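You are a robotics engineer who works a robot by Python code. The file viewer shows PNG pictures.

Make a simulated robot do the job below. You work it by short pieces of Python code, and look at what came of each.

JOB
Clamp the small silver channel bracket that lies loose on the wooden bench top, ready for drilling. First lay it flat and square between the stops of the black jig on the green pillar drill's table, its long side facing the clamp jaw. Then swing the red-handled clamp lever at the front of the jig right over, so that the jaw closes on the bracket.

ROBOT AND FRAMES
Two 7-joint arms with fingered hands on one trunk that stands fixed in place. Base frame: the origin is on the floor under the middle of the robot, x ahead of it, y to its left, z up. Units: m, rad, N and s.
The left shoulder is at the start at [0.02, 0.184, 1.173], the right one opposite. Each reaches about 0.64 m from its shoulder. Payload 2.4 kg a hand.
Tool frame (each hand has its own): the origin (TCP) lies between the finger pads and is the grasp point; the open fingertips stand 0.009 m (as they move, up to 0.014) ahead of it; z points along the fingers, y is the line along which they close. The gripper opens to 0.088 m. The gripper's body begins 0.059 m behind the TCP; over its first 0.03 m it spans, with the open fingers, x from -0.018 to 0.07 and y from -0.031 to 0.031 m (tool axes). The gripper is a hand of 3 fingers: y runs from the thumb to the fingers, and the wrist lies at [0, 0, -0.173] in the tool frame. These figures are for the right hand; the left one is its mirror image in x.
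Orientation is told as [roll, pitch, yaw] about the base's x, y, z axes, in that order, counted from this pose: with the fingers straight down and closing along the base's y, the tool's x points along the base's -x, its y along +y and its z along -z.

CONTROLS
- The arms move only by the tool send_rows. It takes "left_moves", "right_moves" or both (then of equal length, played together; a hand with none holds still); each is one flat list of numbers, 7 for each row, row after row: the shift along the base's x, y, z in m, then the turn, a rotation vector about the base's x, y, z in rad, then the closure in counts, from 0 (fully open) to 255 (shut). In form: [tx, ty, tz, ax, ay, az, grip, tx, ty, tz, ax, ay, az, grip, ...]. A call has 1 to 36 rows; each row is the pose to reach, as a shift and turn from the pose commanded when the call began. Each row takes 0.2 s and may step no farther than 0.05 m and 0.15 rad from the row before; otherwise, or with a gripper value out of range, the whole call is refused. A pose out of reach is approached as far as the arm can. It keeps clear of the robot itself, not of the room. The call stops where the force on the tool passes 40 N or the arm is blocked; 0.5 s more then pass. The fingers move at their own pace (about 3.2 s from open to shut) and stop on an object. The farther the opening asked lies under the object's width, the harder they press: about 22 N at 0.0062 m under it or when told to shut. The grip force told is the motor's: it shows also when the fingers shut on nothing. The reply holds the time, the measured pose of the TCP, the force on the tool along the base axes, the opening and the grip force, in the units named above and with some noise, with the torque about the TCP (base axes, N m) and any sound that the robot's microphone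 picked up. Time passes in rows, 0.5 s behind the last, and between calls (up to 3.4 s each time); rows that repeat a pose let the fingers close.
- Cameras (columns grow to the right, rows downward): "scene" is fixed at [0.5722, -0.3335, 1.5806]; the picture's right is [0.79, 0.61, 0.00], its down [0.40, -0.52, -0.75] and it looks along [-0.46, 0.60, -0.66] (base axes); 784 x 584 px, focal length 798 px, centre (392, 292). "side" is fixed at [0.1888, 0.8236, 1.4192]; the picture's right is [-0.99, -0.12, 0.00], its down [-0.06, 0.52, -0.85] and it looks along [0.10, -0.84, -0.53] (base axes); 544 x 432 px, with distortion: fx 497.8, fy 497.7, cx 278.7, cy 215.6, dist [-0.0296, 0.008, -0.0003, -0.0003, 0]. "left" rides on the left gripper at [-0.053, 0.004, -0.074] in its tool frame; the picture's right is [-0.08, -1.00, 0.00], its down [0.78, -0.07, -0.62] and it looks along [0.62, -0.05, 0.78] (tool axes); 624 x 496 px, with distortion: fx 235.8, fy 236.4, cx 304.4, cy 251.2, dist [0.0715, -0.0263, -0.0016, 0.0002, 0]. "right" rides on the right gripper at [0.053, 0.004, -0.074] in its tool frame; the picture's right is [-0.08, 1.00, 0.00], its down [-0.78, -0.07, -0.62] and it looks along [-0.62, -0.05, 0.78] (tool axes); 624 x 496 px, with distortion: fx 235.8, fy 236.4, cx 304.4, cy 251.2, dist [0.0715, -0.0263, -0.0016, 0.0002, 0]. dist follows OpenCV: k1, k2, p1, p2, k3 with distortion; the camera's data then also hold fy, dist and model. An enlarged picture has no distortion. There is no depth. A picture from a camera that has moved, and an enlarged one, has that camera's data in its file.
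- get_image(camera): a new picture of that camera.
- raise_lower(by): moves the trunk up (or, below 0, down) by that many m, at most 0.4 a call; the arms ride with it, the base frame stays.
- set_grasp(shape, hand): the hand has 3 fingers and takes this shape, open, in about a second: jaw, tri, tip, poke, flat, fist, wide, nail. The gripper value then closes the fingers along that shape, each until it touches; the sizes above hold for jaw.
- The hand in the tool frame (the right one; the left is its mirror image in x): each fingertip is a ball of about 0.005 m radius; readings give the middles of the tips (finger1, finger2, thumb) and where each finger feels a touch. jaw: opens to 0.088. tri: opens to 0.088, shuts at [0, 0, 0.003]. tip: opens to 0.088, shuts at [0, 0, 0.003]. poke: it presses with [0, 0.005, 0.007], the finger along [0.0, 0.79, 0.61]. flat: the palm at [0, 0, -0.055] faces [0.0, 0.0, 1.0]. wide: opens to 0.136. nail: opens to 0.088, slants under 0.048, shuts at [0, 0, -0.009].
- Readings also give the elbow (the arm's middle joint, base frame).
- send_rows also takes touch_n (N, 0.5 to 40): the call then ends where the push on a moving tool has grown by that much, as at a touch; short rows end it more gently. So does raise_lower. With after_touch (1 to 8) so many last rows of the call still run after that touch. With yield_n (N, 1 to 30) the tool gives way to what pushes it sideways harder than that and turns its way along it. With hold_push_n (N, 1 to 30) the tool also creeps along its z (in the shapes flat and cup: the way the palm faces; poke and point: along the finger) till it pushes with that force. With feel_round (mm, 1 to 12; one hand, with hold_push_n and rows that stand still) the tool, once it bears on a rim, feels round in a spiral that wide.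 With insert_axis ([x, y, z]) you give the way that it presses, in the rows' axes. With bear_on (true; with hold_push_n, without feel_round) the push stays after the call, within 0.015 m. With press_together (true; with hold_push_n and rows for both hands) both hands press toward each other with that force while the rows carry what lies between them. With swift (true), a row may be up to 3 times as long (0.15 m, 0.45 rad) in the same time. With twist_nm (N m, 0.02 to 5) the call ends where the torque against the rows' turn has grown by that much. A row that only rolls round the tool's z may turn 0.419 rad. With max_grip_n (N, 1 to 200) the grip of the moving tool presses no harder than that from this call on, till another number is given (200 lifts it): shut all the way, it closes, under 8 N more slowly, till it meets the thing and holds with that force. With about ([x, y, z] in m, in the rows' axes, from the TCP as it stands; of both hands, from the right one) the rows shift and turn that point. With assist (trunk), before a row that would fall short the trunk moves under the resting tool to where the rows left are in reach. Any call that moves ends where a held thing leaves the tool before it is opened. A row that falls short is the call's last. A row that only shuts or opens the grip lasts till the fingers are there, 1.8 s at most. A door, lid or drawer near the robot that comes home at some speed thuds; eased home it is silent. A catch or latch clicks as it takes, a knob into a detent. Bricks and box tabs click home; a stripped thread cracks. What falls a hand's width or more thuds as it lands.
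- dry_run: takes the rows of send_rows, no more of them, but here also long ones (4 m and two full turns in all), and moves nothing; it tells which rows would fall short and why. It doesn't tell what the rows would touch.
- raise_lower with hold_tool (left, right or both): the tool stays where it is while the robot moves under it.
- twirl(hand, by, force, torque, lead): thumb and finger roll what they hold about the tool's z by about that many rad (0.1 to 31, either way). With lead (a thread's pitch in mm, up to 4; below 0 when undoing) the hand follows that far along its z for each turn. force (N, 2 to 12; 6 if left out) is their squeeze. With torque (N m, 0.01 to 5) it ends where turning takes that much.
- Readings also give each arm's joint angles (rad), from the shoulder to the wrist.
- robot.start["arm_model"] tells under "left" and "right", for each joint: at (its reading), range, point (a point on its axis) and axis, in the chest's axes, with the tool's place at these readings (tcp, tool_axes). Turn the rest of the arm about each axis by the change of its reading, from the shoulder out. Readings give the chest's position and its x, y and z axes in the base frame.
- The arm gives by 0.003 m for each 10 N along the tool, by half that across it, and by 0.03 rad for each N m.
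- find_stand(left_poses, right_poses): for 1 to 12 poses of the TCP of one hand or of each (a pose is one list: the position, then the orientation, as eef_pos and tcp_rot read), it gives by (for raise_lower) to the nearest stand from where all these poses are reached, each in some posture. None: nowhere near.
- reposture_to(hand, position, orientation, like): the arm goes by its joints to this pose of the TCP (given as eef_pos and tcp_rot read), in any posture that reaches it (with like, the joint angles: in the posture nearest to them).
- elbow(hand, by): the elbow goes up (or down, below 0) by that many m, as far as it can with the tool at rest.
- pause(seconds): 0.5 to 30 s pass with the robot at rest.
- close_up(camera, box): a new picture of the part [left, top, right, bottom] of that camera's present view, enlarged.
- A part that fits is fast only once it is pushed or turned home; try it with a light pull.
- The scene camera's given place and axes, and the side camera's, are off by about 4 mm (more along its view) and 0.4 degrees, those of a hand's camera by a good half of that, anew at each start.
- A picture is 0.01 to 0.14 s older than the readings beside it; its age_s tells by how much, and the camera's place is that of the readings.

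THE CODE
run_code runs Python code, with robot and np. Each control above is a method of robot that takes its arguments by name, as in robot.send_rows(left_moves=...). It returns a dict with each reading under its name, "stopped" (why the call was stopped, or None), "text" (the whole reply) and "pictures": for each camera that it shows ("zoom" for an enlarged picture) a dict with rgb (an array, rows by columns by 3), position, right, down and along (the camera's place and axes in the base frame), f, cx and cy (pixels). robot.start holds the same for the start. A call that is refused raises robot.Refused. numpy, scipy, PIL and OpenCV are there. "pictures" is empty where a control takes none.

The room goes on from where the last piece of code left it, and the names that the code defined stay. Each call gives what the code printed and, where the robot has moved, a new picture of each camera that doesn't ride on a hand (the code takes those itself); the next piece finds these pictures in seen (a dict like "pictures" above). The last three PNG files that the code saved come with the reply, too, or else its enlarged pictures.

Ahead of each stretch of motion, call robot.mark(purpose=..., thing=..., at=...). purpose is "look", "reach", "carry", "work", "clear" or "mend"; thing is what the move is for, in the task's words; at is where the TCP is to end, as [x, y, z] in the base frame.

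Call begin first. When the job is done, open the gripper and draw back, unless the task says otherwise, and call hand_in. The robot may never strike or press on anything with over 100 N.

Request:
begin()

```text
The code runs in /workdir/runs/start0.
time_s: 0.0
left_eef_pos: [0.2433, 0.2888, 1.2465]
left_tcp_rot: [-0.001, -0.001, -0.001]
left_ft_force: [0.0, 0.2, 0.6]
left_ft_torque: [-0.03, 0.01, 0.0]
left_gripper_width: 0.0877
left_grasp_force: 0.0
left_shape: jaw
left_fingertips: [[-0.0088, 0.0488, 0.0026], [0.008, 0.0481, 0.0033], [-0.0003, -0.0503, 0.0021]]
left_joint angles: [2.96, -0.276, -0.796, 1.667, 0.321, -1.545, 0.78]
left_elbow: [0.0804, 0.1374, 1.4001]
right_eef_pos: [0.3261, -0.0218, 1.2132]
right_tcp_rot: [-0.001, 0.0, 0.0]
right_ft_force: [1.0, -0.1, 0.7]
right_ft_torque: [-0.04, 0.01, 0.0]
right_gripper_width: 0.0879
right_grasp_force: 0.0
right_shape: jaw
right_fingertips: [[0.0078, 0.049, 0.0042], [-0.0083, 0.0485, 0.0045], [0.0002, -0.0501, 0.0032]]
right_joint angles: [2.621, 0.0, 0.796, 1.236, -0.365, -1.525, -0.829]
right_elbow: [0.1539, -0.1648, 1.3682]
trunk travel left (down, up): [-0.386, 0.444]
chest position: [0.0002, 0.0008, 1.1721]
chest axes: [[1.0, 0.0, -0.0002], [0.0, 1.0, 0.0], [0.0002, 0.0, 1.0]]
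at 0 s; pictures: scene, side
```

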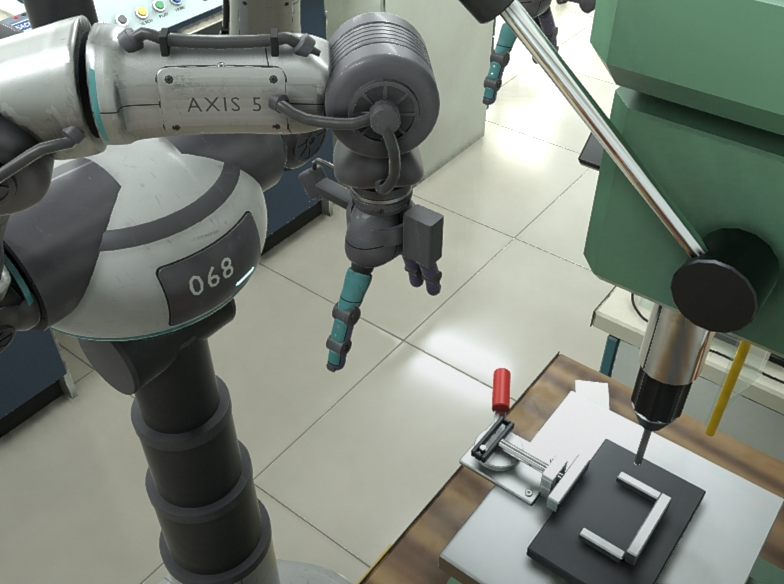

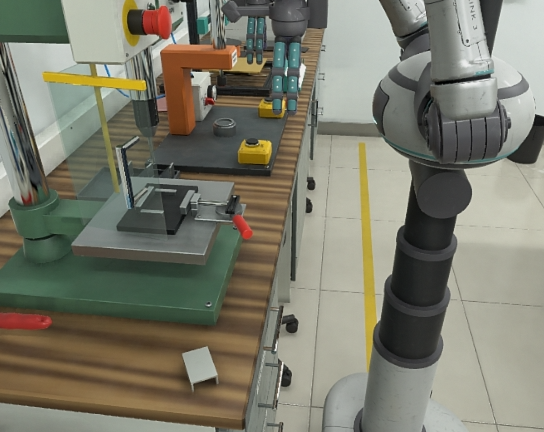

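```python
import json
from PIL import Image
print(robot.start.keys())
for k,v in robot.start.items():
    if k not in('pictures','text'): print(k, v)
for c,p in robot.start['pictures'].items():
    print(c,{k:v for k,v in p.items() if k!='rgb'})
def save(p,name): Image.fromarray(np.asarray(p['rgb']).astype(np.uint8)).save(name)
z1=robot.close_up(camera='scene',box=[440,340,740,584])['pictures']['zoom']; save(z1,'z1.png')
z2=robot.close_up(camera='side',box=[90,130,270,270])['pictures']['zoom']; save(z2,'z2.png')
z3=robot.close_up(camera='side',box=[155,330,245,405])['pictures']['zoom']; save(z3,'z3.png')
for z in (z1,z2,z3): print({k:v for k,v in z.items() if k!='rgb'}, z['rgb'].shape)
```

```text
dict_keys(['stopped', 'text', 'time_s', 'left_eef_pos', 'left_tcp_rot', 'left_ft_force', 'left_ft_torque', 'left_gripper_width', 'left_grasp_force', 'left_shape', 'left_fingertips', 'left_joint angles', 'left_elbow', 'right_eef_pos', 'right_tcp_rot', 'right_ft_force', 'right_ft_torque', 'right_gripper_width', 'right_grasp_force', 'right_shape', 'right_fingertips', 'right_joint angles', 'right_elbow', 'trunk travel left (down, up)', 'chest position', 'chest axes', 'pictures', 'arm_model'])
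stopped None
time_s 0.0
left_eef_pos [0.2433, 0.2888, 1.2465]
left_tcp_rot [-0.001, -0.001, -0.001]
left_ft_force [0.0, 0.2, 0.6]
left_ft_torque [-0.03, 0.01, 0.0]
left_gripper_width 0.0877
left_grasp_force 0.0
left_shape jaw
left_fingertips [[-0.0088, 0.0488, 0.0026], [0.008, 0.0481, 0.0033], [-0.0003, -0.0503, 0.0021]]
left_joint angles [2.96, -0.276, -0.796, 1.667, 0.321, -1.545, 0.78]
left_elbow [0.0804, 0.1374, 1.4001]
right_eef_pos [0.3261, -0.0218, 1.2132]
right_tcp_rot [-0.001, 0.0, 0.0]
right_ft_force [1.0, -0.1, 0.7]
right_ft_torque [-0.04, 0.01, 0.0]
right_gripper_width 0.0879
right_grasp_force 0.0
right_shape jaw
right_fingertips [[0.0078, 0.049, 0.0042], [-0.0083, 0.0485, 0.0045], [0.0002, -0.0501, 0.0032]]
right_joint angles [2.621, 0.0, 0.796, 1.236, -0.365, -1.525, -0.829]
right_elbow [0.1539, -0.1648, 1.3682]
trunk travel left (down, up) [-0.386, 0.444]
chest position [0.0002, 0.0008, 1.1721]
chest axes [[1.0, 0.0, -0.0002], [0.0, 1.0, 0.0], [0.0002, 0.0, 1.0]]
arm_model {'left': {'at': [2.96008, -0.27489, -0.79587, 1.66696, 0.32149, -1.54409, 0.78016], 'range': [[-1.15192, 2.96706], [-0.40143, 2.56563], [-2.56563, 2.56563], [0.03491, 2.51327], [-2.86234, 2.86234], [-2.00713, 2.00713], [-3.00197, 3.00197]], 'point': [[0.0198, 0.1231, 0.0002], [0.0198, 0.1843, 0.0002], [0.0322, 0.1648, 0.0682], [0.0802, 0.1373, 0.2284], [0.1363, 0.1822, 0.2514], [0.2418, 0.2889, 0.2474], [0.2418, 0.2889, 0.1924]], 'axis': [[0.0, -1.0, 0.0], [-0.9836, 0.0, 0.1804], [-0.1736, 0.2715, -0.9466], [-0.6685, 0.6734, 0.3157], [-0.7032, -0.7105, 0.0265], [0.7108, -0.7034, 0.0001], [-0.0002, 0.0, 1.0]], 'slides': [False, False, False, False, False, False, False], 'tcp': [0.2419, 0.2889, 0.0743], 'tool_axes': [[-1.0, 0.0, -0.0002], [0.0, 1.0, 0.0], [0.0002, 0.0, -1.0]]}, 'right': {'at':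 [2.62131, -0.00052, 0.79587, 1.23604, -0.36442, -1.52577, -0.82955], 'range': [[-1.15192, 2.96706], [-0.40143, 2.56563], [-2.56563, 2.56563], [0.03491, 2.51327], [-2.86234, 2.86234], [-2.00713, 2.00713], [-3.00197, 3.00197]], 'point': [[0.0198, -0.1232, 0.0002], [0.0198, -0.1844, 0.0002], [0.0554, -0.1843, 0.0625], [0.1546, -0.1656, 0.1987], [0.2137, -0.124, 0.2201], [0.3243, -0.0227, 0.2135], [0.3244, -0.0227, 0.1585]], 'axis': [[0.0, -1.0, 0.0], [0.8677, 0.0, -0.497], [0.497, 0.0004, 0.8677], [-0.6201, 0.6997, 0.3548], [0.7366, 0.6749, -0.0436], [0.6756, -0.7373, 0.0012], [0.0019, 0.0001, -1.0]], 'slides': [False, False, False, False, False, False, False], 'tcp': [0.3246, -0.0227, 0.0404], 'tool_axes': [[-1.0, -0.0006, -0.0019], [-0.0006, 1.0, 0.0001], [0.0019, 0.0001, -1.0]]}}
scene {'position': array([ 0.5722, -0.3335,  1.5806]), 'right': array([0.7935, 0.6085, 0.    ]), 'down': array([ 0.4025, -0.5249, -0.75  ]), 'along': array([-0.4564,  0.5952, -0.6614]), 'f': 798.2, 'cx': 392.0, 'cy': 292.0, 'age_s': 0.026}
right {'position': array([ 0.2724, -0.0169,  1.2866]), 'right': array([ 8.560e-02,  9.964e-01, -5.000e-04]), 'down': array([ 0.7792, -0.0666,  0.6233]), 'along': array([ 0.621 , -0.0537, -0.782 ]), 'f': 235.8, 'cx': 304.4, 'cy': 251.2, 'fy': 236.4, 'dist': array([ 0.0715, -0.0263, -0.0016,  0.0002,  0.    ]), 'model': 'radial', 'age_s': 0.034}
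left {'position': array([0.2948, 0.2937, 1.3202]), 'right': array([ 8.530e-02, -9.963e-01, -7.000e-04]), 'down': array([-0.7806, -0.0673,  0.6213]), 'along': array([-0.6191, -0.0525, -0.7836]), 'f': 235.8, 'cx': 304.4, 'cy': 251.2, 'fy': 236.4, 'dist': array([ 0.0715, -0.0263, -0.0016,  0.0002,  0.    ]), 'model': 'radial', 'age_s': 0.028}
side {'position': array([0.1888, 0.8236, 1.4192]), 'right': array([-0.9929, -0.119 ,  0.    ]), 'down': array([-0.0628,  0.5239, -0.8495]), 'along': array([ 0.1011, -0.8434, -0.5276]), 'f': 497.8, 'cx': 278.7, 'cy': 215.6, 'fy': 497.7, 'dist': array([-0.0296,  0.008 , -0.0003, -0.0003,  0.    ]), 'model': 'radial', 'age_s': 0.037}
{'position': array([ 0.5722, -0.3335,  1.5806]), 'right': array([0.7935, 0.6085, 0.    ]), 'down': array([ 0.4025, -0.5249, -0.75  ]), 'along': array([-0.4564,  0.5952, -0.6614]), 'f': 1910.4, 'cx': -81.9, 'cy': -114.9, 'age_s': 0.026} (584, 784, 3)
{'position': array([0.1888, 0.8236, 1.4192]), 'right': array([-0.9929, -0.119 ,  0.    ]), 'down': array([-0.0628,  0.5239, -0.8495]), 'along': array([ 0.1011, -0.8434, -0.5276]), 'f': 1497.0, 'cx': 570.0, 'cy': 264.5, 'age_s': 0.037} (435, 544, 3)
{'position': array([0.1888, 0.8236, 1.4192]), 'right': array([-0.9929, -0.119 ,  0.    ]), 'down': array([-0.0628,  0.5239, -0.8495]), 'along': array([ 0.1011, -0.8434, -0.5276]), 'f': 2852.6, 'cx': 725.0, 'cy': -657.0, 'age_s': 0.037} (435, 544, 3)
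at 0 s; pictures: z1.png, z2.png, z3.png
```

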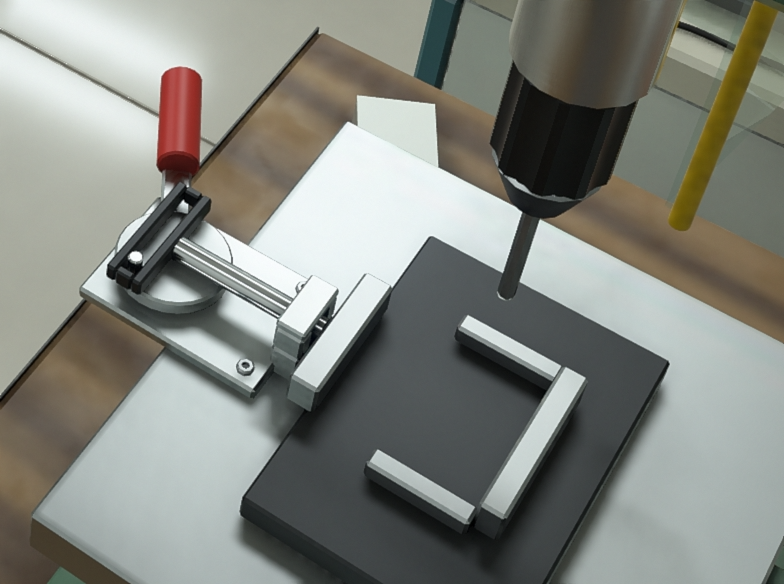

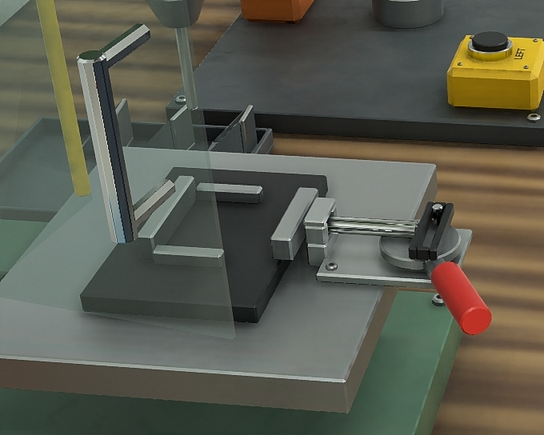

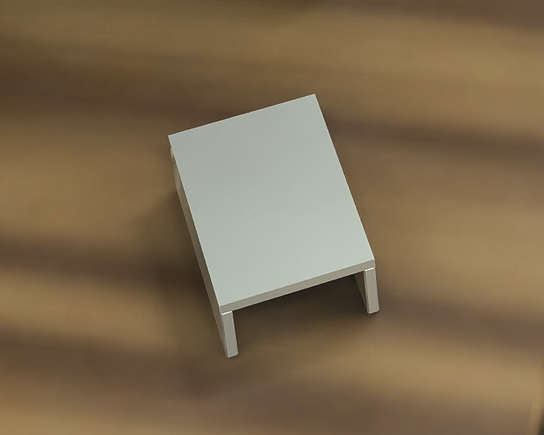

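```python
S=robot.start['pictures']
def up(p,name,k=2): 
    im=Image.fromarray(np.asarray(p['rgb']).astype(np.uint8)); im.resize((int(im.width*k),int(im.height*k)),Image.LANCZOS).save(name)
up(S['right'],'r.png'); up(S['left'],'l.png'); up(S['side'],'s.png',2.4)
```

```text
at 0 s; pictures: r.png, l.png, s.png
```

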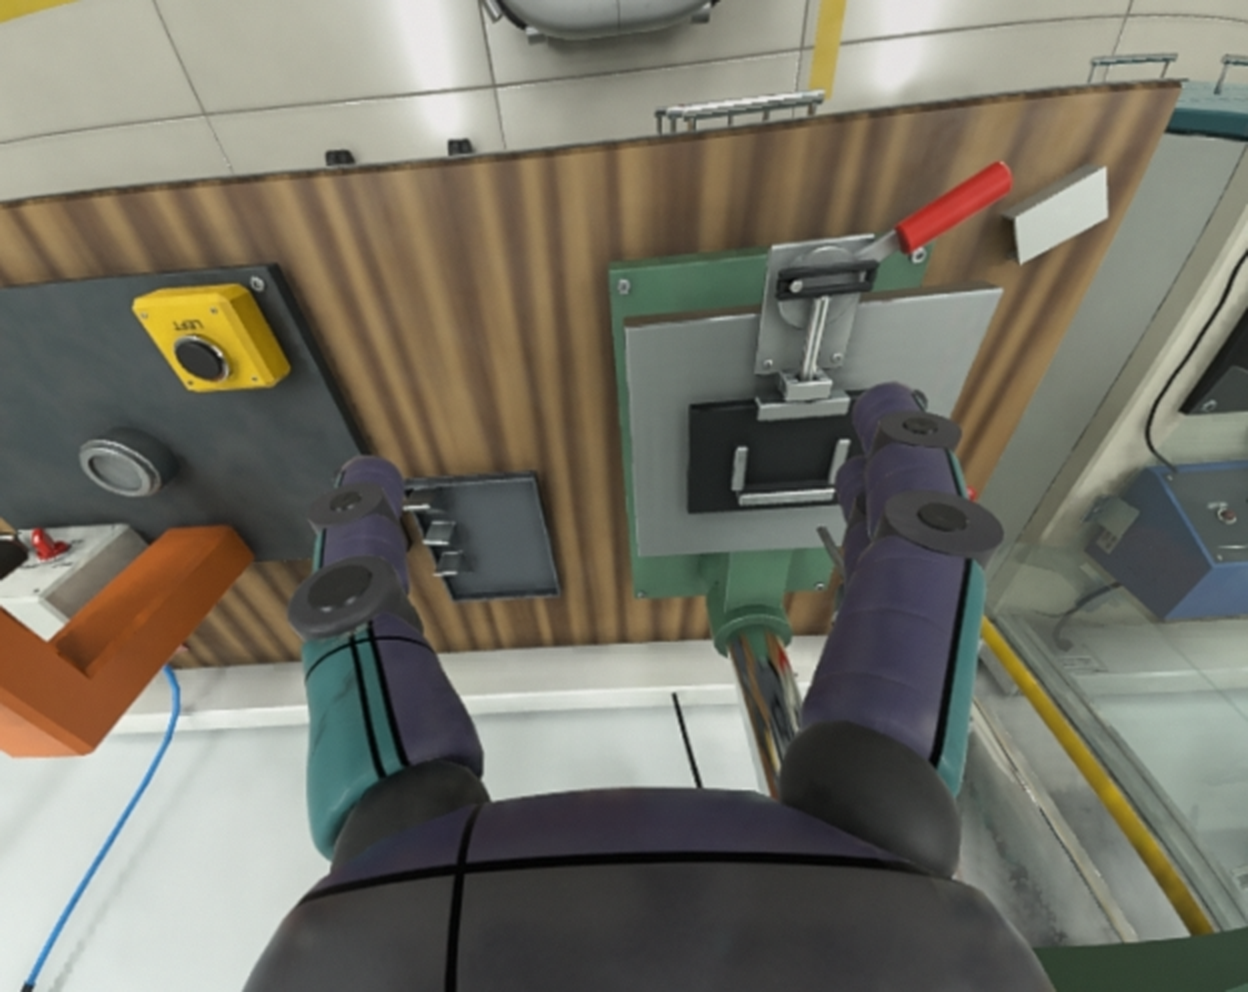

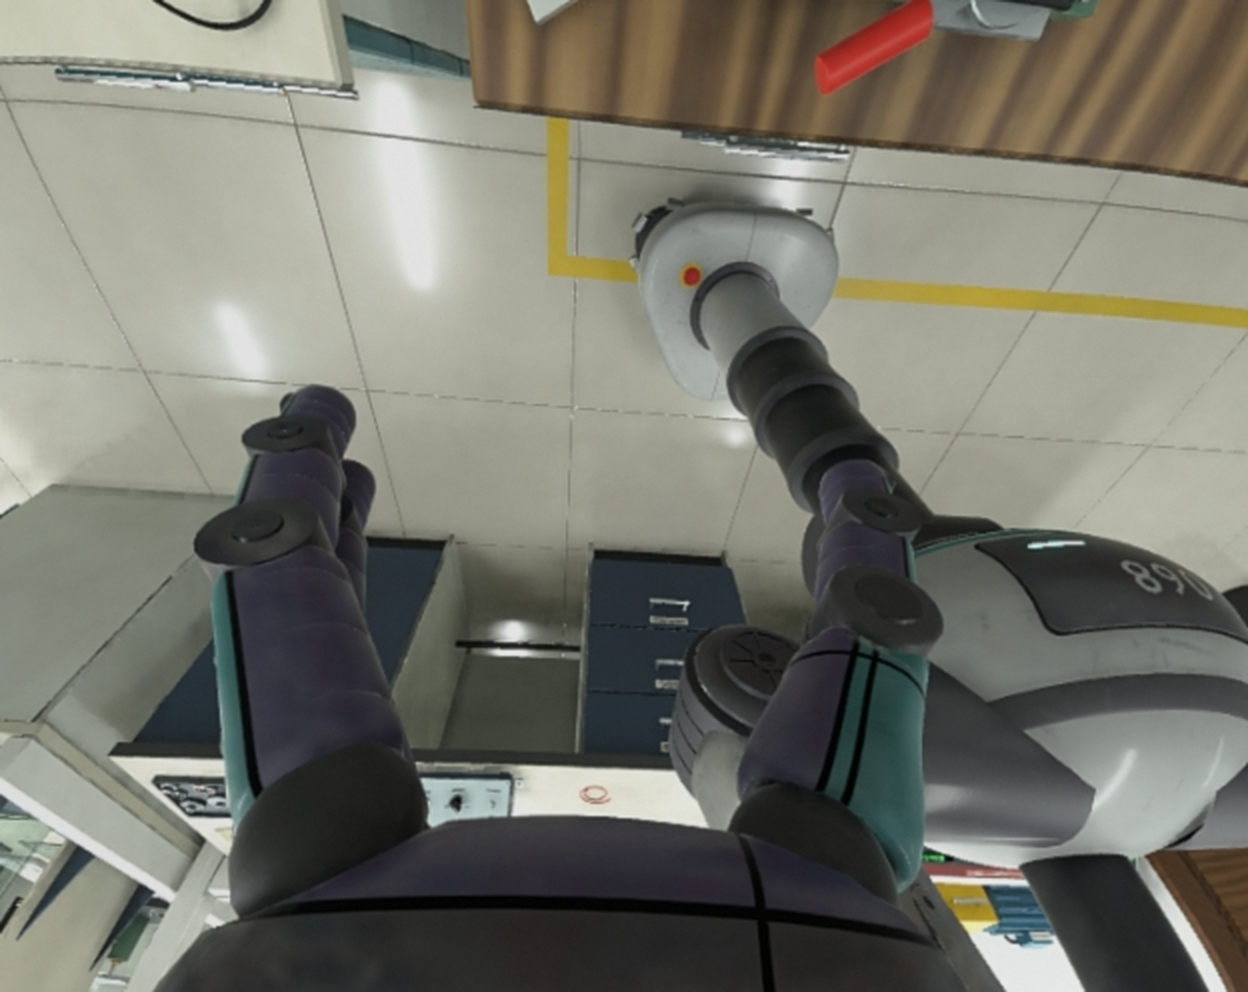

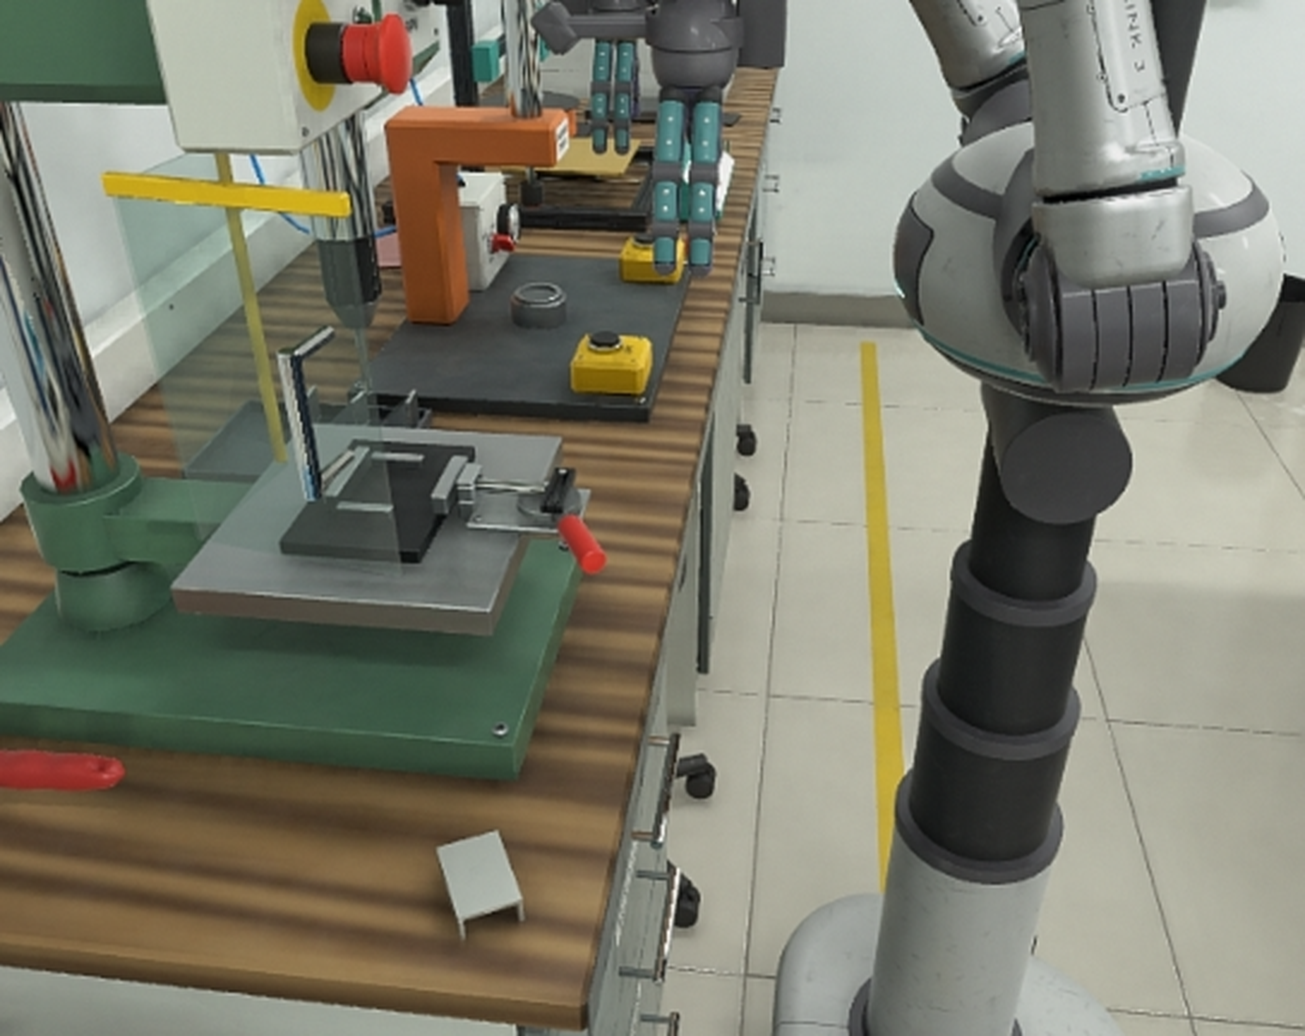

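```python
import cv2
from scipy.spatial.transform import Rotation as Rot
def zoom(cam,box,name=None,k=1):
    z=robot.close_up(camera=cam,box=box)['pictures']['zoom']
    if name: up(z,name,k)
    return z
def ray(p,u,v):
    f=p['f']; fy=p.get('fy',f)
    if 'dist' in p and p['dist'] is not None:
        K=np.array([[f,0,p['cx']],[0,fy,p['cy']],[0,0,1]])
        x,y=cv2.undistortPoints(np.array([[[u,v]]],float),K,np.array(p['dist'],float))[0,0]
    else: x,y=(u-p['cx'])/f,(v-p['cy'])/fy
    d=np.array(p['along'])+x*np.array(p['right'])+y*np.array(p['down'])
    return np.array(p['position']),d/np.linalg.norm(d)
def proj(p,X):
    X=np.atleast_2d(X)-np.array(p['position'])
    x=X@p['right']/(X@p['along']); y=X@p['down']/(X@p['along'])
    if 'dist' in p and p['dist'] is not None:
        k1,k2,p1,p2,k3=p['dist']; r2=x*x+y*y; s=1+k1*r2+k2*r2*r2
        x,y=x*s+2*p1*x*y+p2*(r2+2*x*x), y*s+p1*(r2+2*y*y)+2*p2*x*y
    return np.stack([p['cx']+p['f']*x,p['cy']+p.get('fy',p['f'])*y],1)
def tri(*obs):
    A=np.zeros((3,3));b=np.zeros(3);R=[]
    for p,u,v in obs:
        o,d=ray(p,u,v);M=np.eye(3)-np.outer(d,d);A+=M;b+=M@o;R.append((o,M))
    X=np.linalg.solve(A,b)
    return X.round(4),[round(float(np.linalg.norm(M@(X-o))),4) for o,M in R]
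def onz(p,u,v,z):
    o,d=ray(p,u,v);return o+d*(z-o[2])/d[2]
A1=zoom('scene',[520,430,720,580],'a1.png',1.5)
A2=zoom('side',[110,165,210,245],'a2.png',2)
A3=zoom('right',[335,170,445,260],'a3.png',2)
for z in (A1,A2,A3): print(z['rgb'].shape,z['f'])
```

```text
(584, 784, 3) 3107.6
(435, 544, 3) 2693.5
(497, 624, 3) 1316.1
at 0 s; pictures: a1.png, a2.png, a3.png
```

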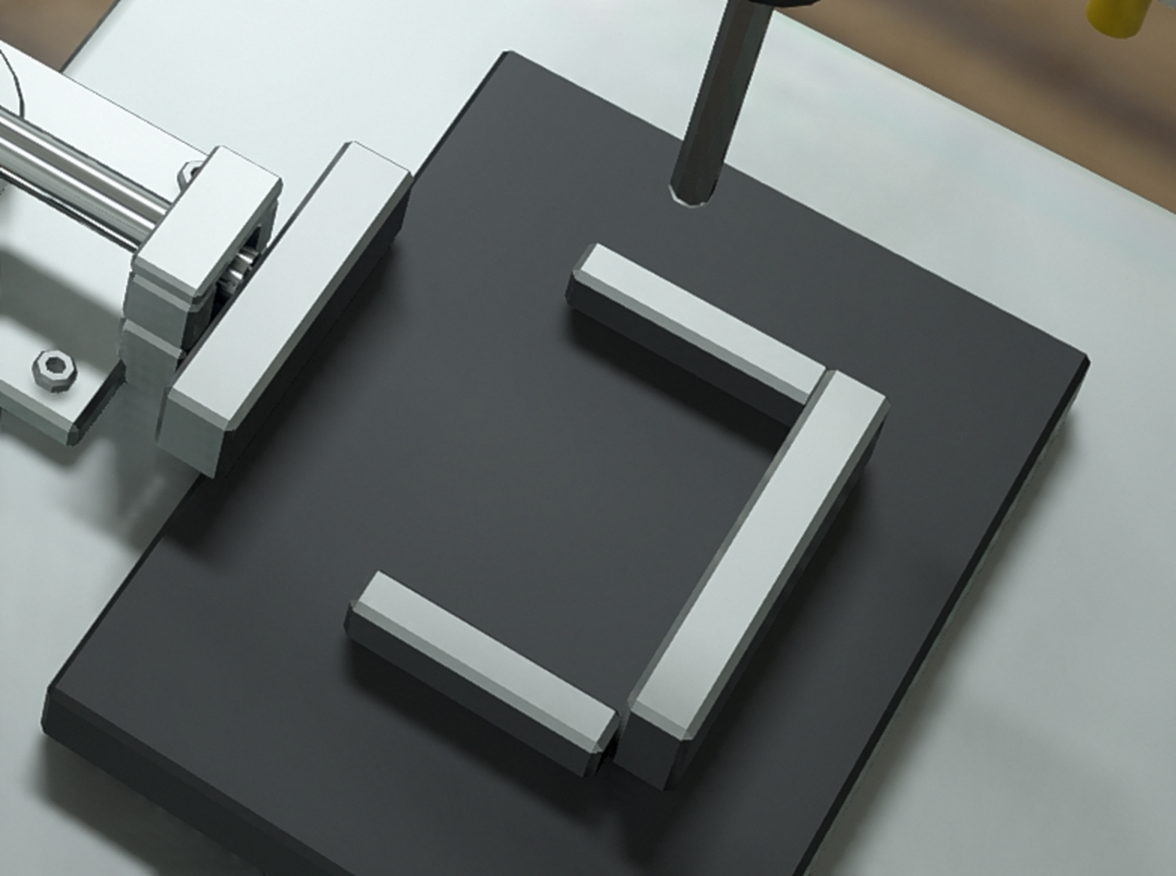

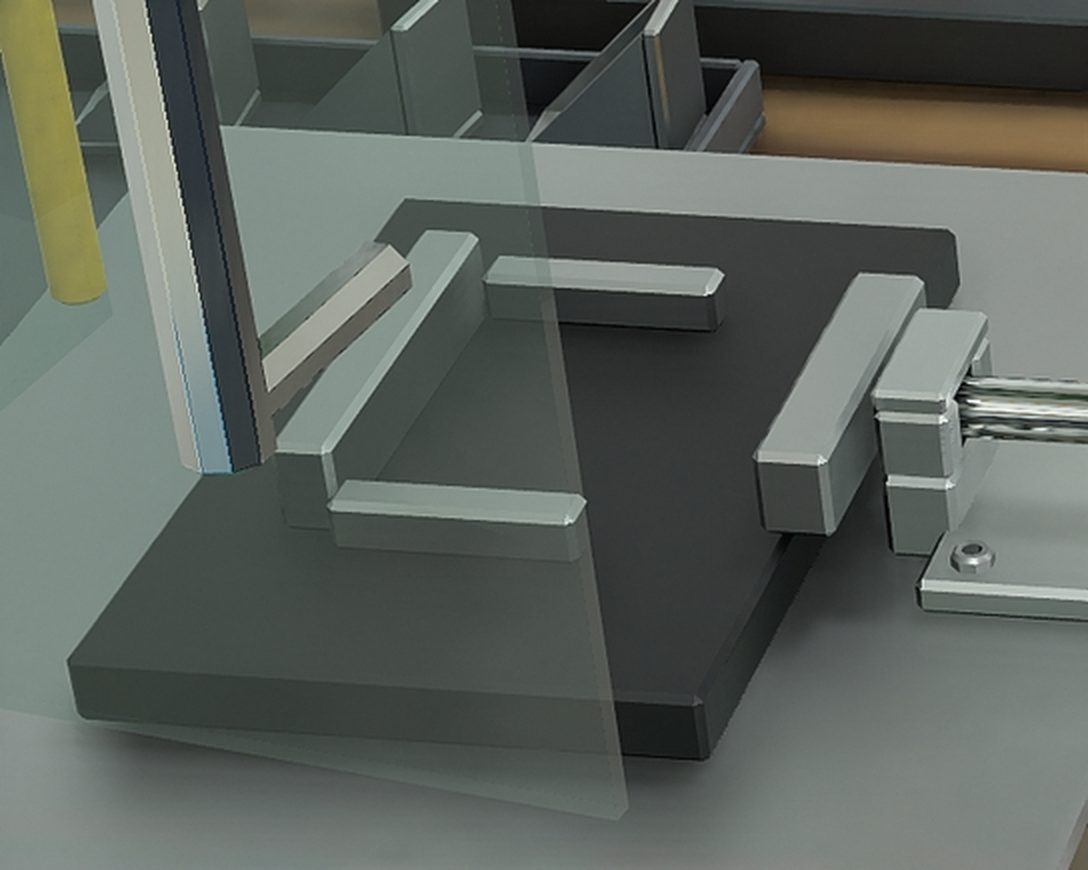

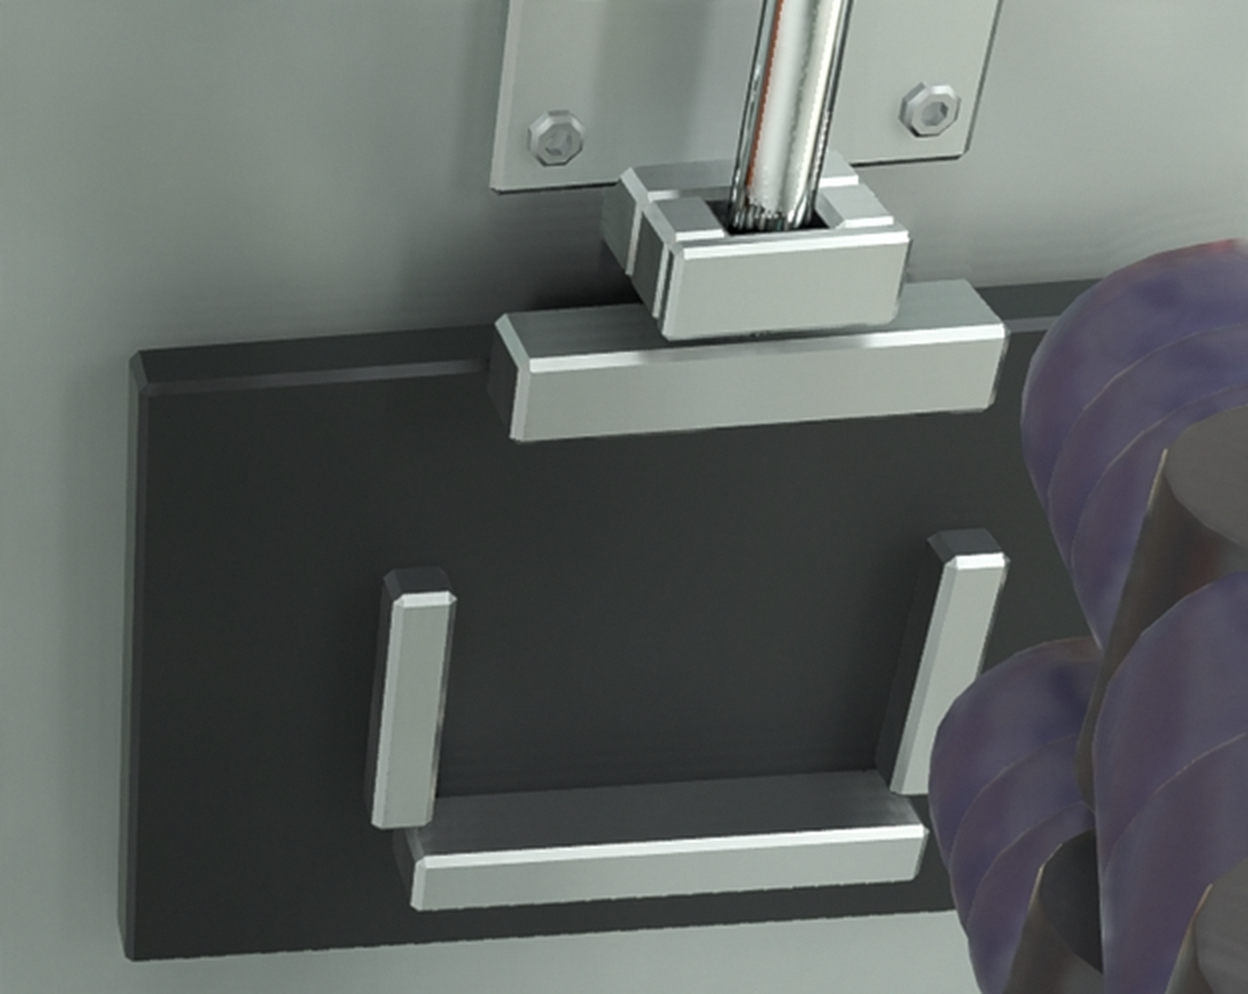

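```python
def sc(p,uv,k): return (p,(uv[0]+.5)/k-.5,(uv[1]+.5)/k-.5)
pts={
'jaw-+':[(353,142),(821,456),(1002,337)],'jaw++':[(409,171),(763,453),(988,408)],'jaw+-':[(229,419),(861,274),(521,440)],'jaw--':[(173,388),(918,276),(530,371)],
'back-+':[(836,370),(324,448),(923,838)],'back++':[(885,397),(280,446),(914,877)],'back+-':[(686,731),(427,231),(421,909)],'back--':[(637,699),(472,233),(426,868)],
'R-+':[(379,571),(707,285),(449,603)],'R--':[(357,599),(718,267),(402,606)],'R+-':[(594,741),(499,256),(385,827)],'R++':[(615,711),(490,273),(428,824)],
'L-+':[(597,243),(567,515),(1003,566)],'L--':[(579,268),(579,493),(958,569)],'L+-':[(812,394),(347,480),None],'L++':[(828,367),(335,501),None],
'pl--':[(56,686),(951,230),(148,396)],'pl-+':[(512,51),(696,698),None],'pl++':[(1085,353),(70,655),None],'pl+-':[None,(406,199),(135,960)]}
for k,v in pts.items():
    obs=[sc(p,uv,kk) for p,uv,kk in zip((A1,A2,A3),v,(1.5,2,2)) if uv]
    print(k,tri(*obs), tri(*obs[:2])[0])
B1=zoom('scene',[450,360,590,510],'b1.png',1.5)
B2=zoom('side',[185,185,265,250],'b2.png',2)
B3=zoom('right',[370,70,520,200],'b3.png',2)
```

```text
jaw-+ (array([0.4332, 0.1286, 0.9892]), [0.0032, 0.0027, 0.0032]) [0.4334 0.1258 0.9879]
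jaw++ (array([0.4426, 0.1288, 0.9893]), [0.0033, 0.0029, 0.0033]) [0.4428 0.126  0.988 ]
jaw+- (array([0.4425, 0.0714, 0.9894]), [0.0029, 0.0027, 0.0029]) [0.4427 0.0688 0.9885]
jaw-- (array([0.4331, 0.0713, 0.9894]), [0.0031, 0.0028, 0.003]) [0.4333 0.0685 0.9885]
back-+ (array([0.5108, 0.1346, 0.9894]), [0.0029, 0.0023, 0.0034]) [0.5109 0.132  0.9879]
back++ (array([0.5181, 0.1348, 0.9892]), [0.0031, 0.0026, 0.0034]) [0.5184 0.132  0.9877]
back+- (array([0.5183, 0.0653, 0.9895]), [0.0027, 0.0023, 0.0031]) [0.5185 0.0626 0.9885]
back-- (array([0.5106, 0.0654, 0.9897]), [0.0027, 0.0024, 0.003]) [0.5108 0.0628 0.9888]
R-+ (array([0.4709, 0.0664, 0.9827]), [0.0029, 0.0026, 0.003]) [0.4711 0.0637 0.9818]
R-- (array([0.4707, 0.0602, 0.9828]), [0.0027, 0.0025, 0.0029]) [0.4709 0.0576 0.9819]
R+- (array([0.5082, 0.0606, 0.9828]), [0.0028, 0.0021, 0.0032]) [0.5084 0.0578 0.9818]
R++ (array([0.5081, 0.0666, 0.9828]), [0.003, 0.0025, 0.0033]) [0.5084 0.0638 0.9818]
L-+ (array([0.4709, 0.1395, 0.9825]), [0.0031, 0.0024, 0.0033]) [0.4712 0.1367 0.9812]
L-- (array([0.4709, 0.1334, 0.9828]), [0.0031, 0.0023, 0.0033]) [0.4712 0.1305 0.9815]
L+- (array([0.5089, 0.1308, 0.9814]), [0.0017, 0.0017]) [0.5089 0.1308 0.9814]
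L++ (array([0.5088, 0.1369, 0.9812]), [0.0018, 0.0018]) [0.5088 0.1369 0.9812]
pl-- (array([0.4409, 0.0267, 0.9735]), [0.0028, 0.0031, 0.0028]) [0.4409 0.0242 0.9728]
pl-+ (array([0.4417, 0.1707, 0.9715]), [0.0021, 0.0021]) [0.4417 0.1707 0.9715]
pl++ (array([0.5389, 0.1708, 0.9721]), [0.001, 0.001]) [0.5389 0.1708 0.9721]
pl+- (array([0.5353, 0.0291, 0.9767]), [0.0013, 0.0013]) [0.5353 0.0291 0.9767]
at 0 s; pictures: b1.png, b2.png, b3.png
```

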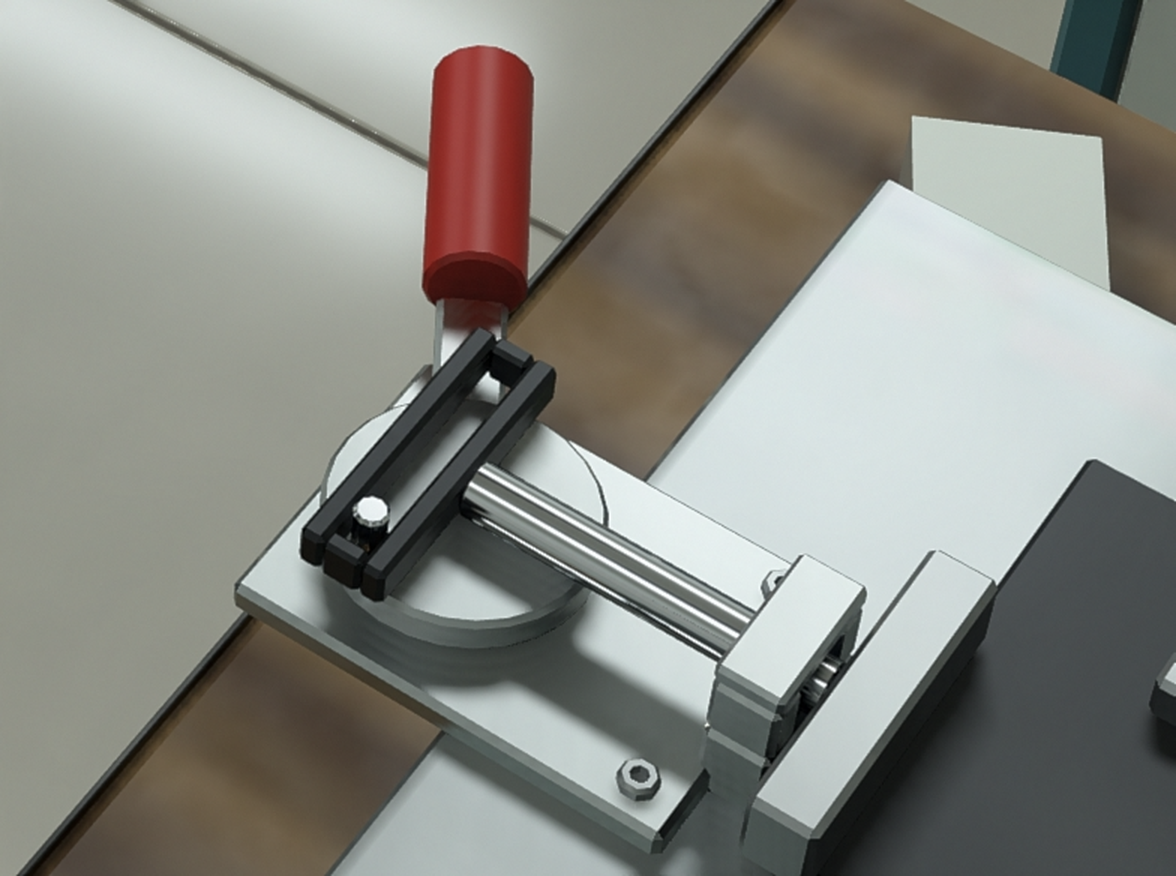

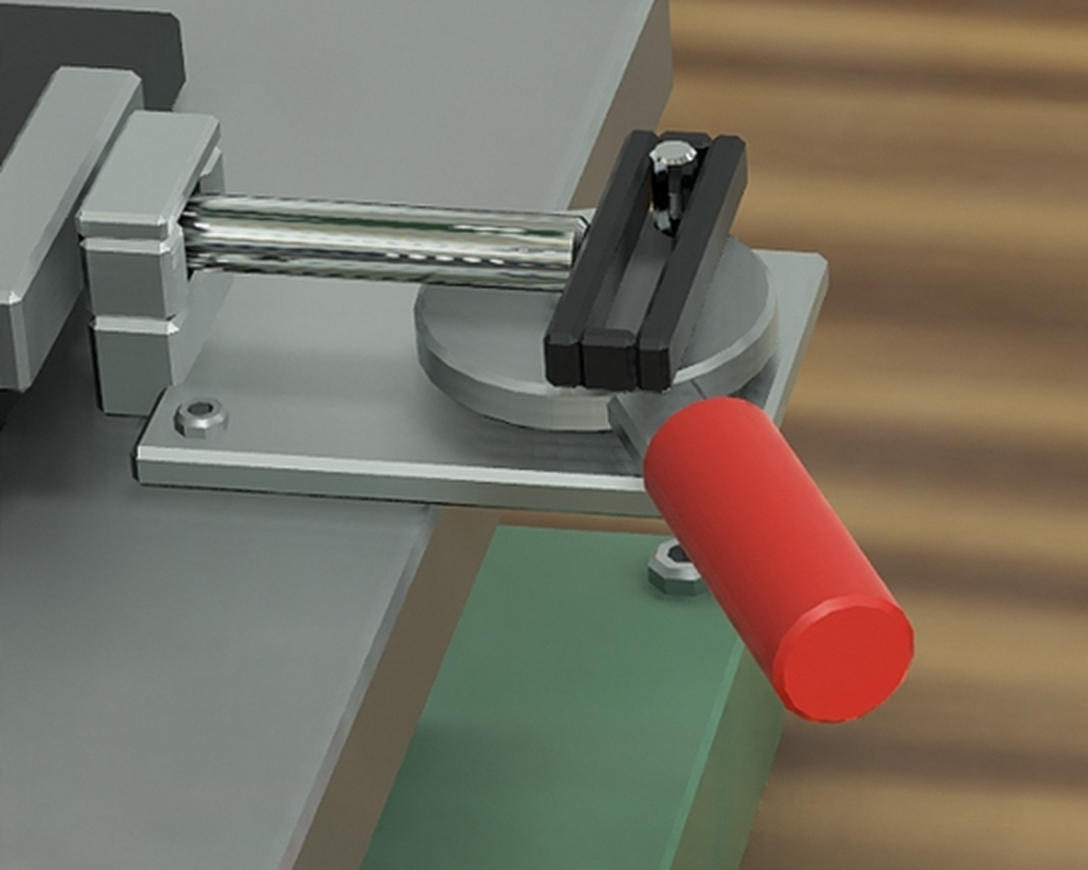

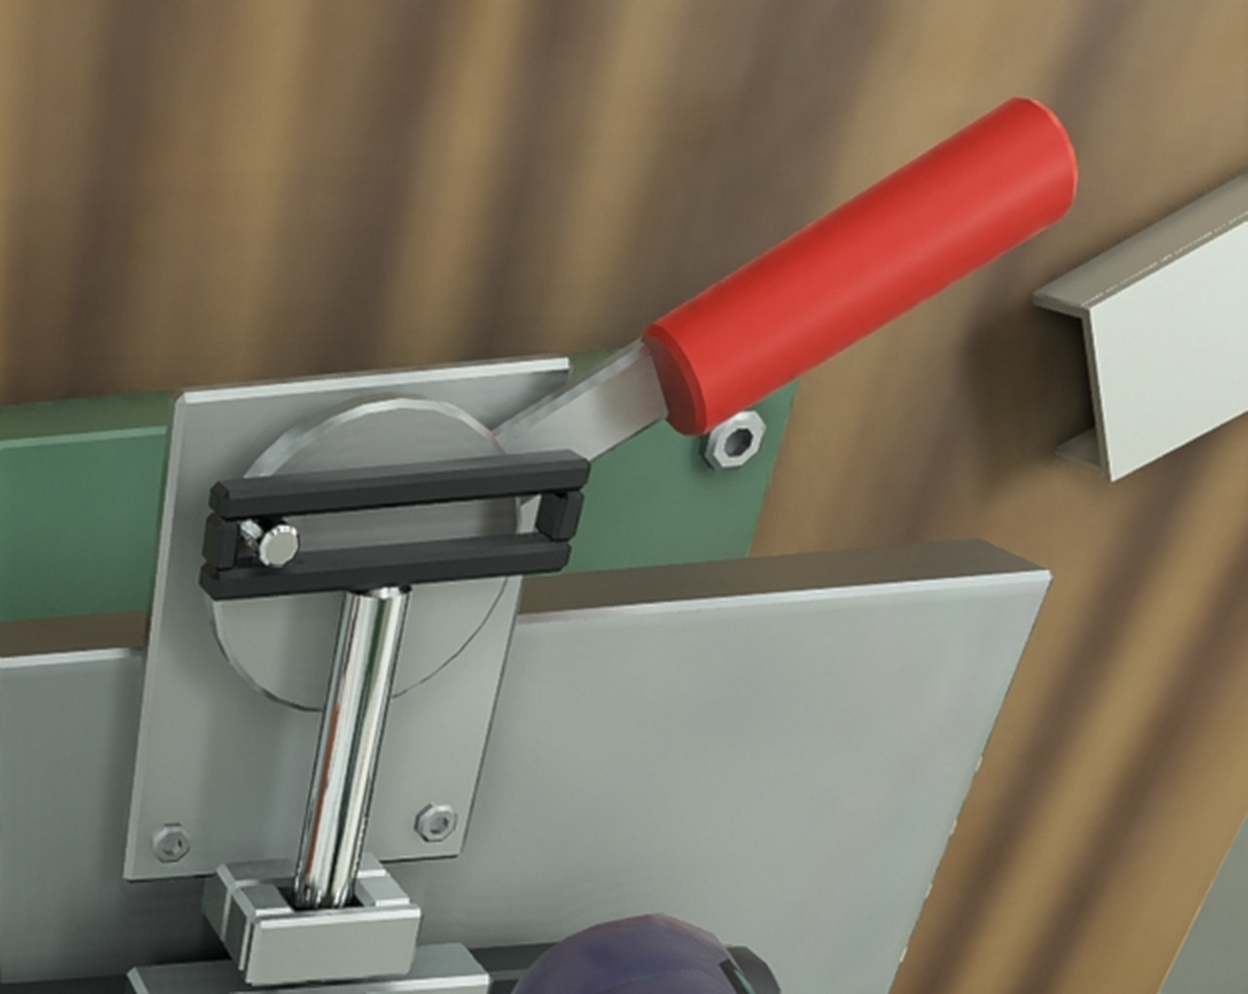

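```python
ptsB={'pin':[(371,512),(673,153),(279,545)],
'bolt-':[(638,775),None,(172,843)],'bolt+':[None,(201,410),(437,823)],
'tab-+':[(889,180),None,(1047,580)],
'mp--':[(238,586),(821,254),(184,404)]}
for k,v in ptsB.items():
    obs=[sc(p,uv,kk) for p,uv,kk in zip((B1,B2,B3),v,(1.5,2,2)) if uv]
    print(k,tri(*obs), tri(*obs[:2])[0])
C2=zoom('side',[160,335,240,400],'c2.png',2)
C3=zoom('right',[485,70,575,142],'c3.png',2)
C4=zoom('left',[240,0,560,110],'c4.png',2)
```

```text
pin (array([0.358 , 0.0822, 0.9876]), [0.0034, 0.0029, 0.003]) [0.3583 0.0793 0.9867]
bolt- (array([0.4137, 0.08  , 0.9645]), [0.0021, 0.0021]) [0.4137 0.08   0.9645]
bolt+ (array([0.4101, 0.1247, 0.9725]), [0.0015, 0.0015]) [0.4101 0.1247 0.9725]
tab-+ (array([0.3833, 0.2224, 0.9563]), [0.0028, 0.0028]) [0.3833 0.2224 0.9563]
mp-- (array([0.3416, 0.0713, 0.9669]), [0.0036, 0.0034, 0.0033]) [0.3416 0.0683 0.966 ]
at 0 s; pictures: c2.png, c3.png, c4.png
```

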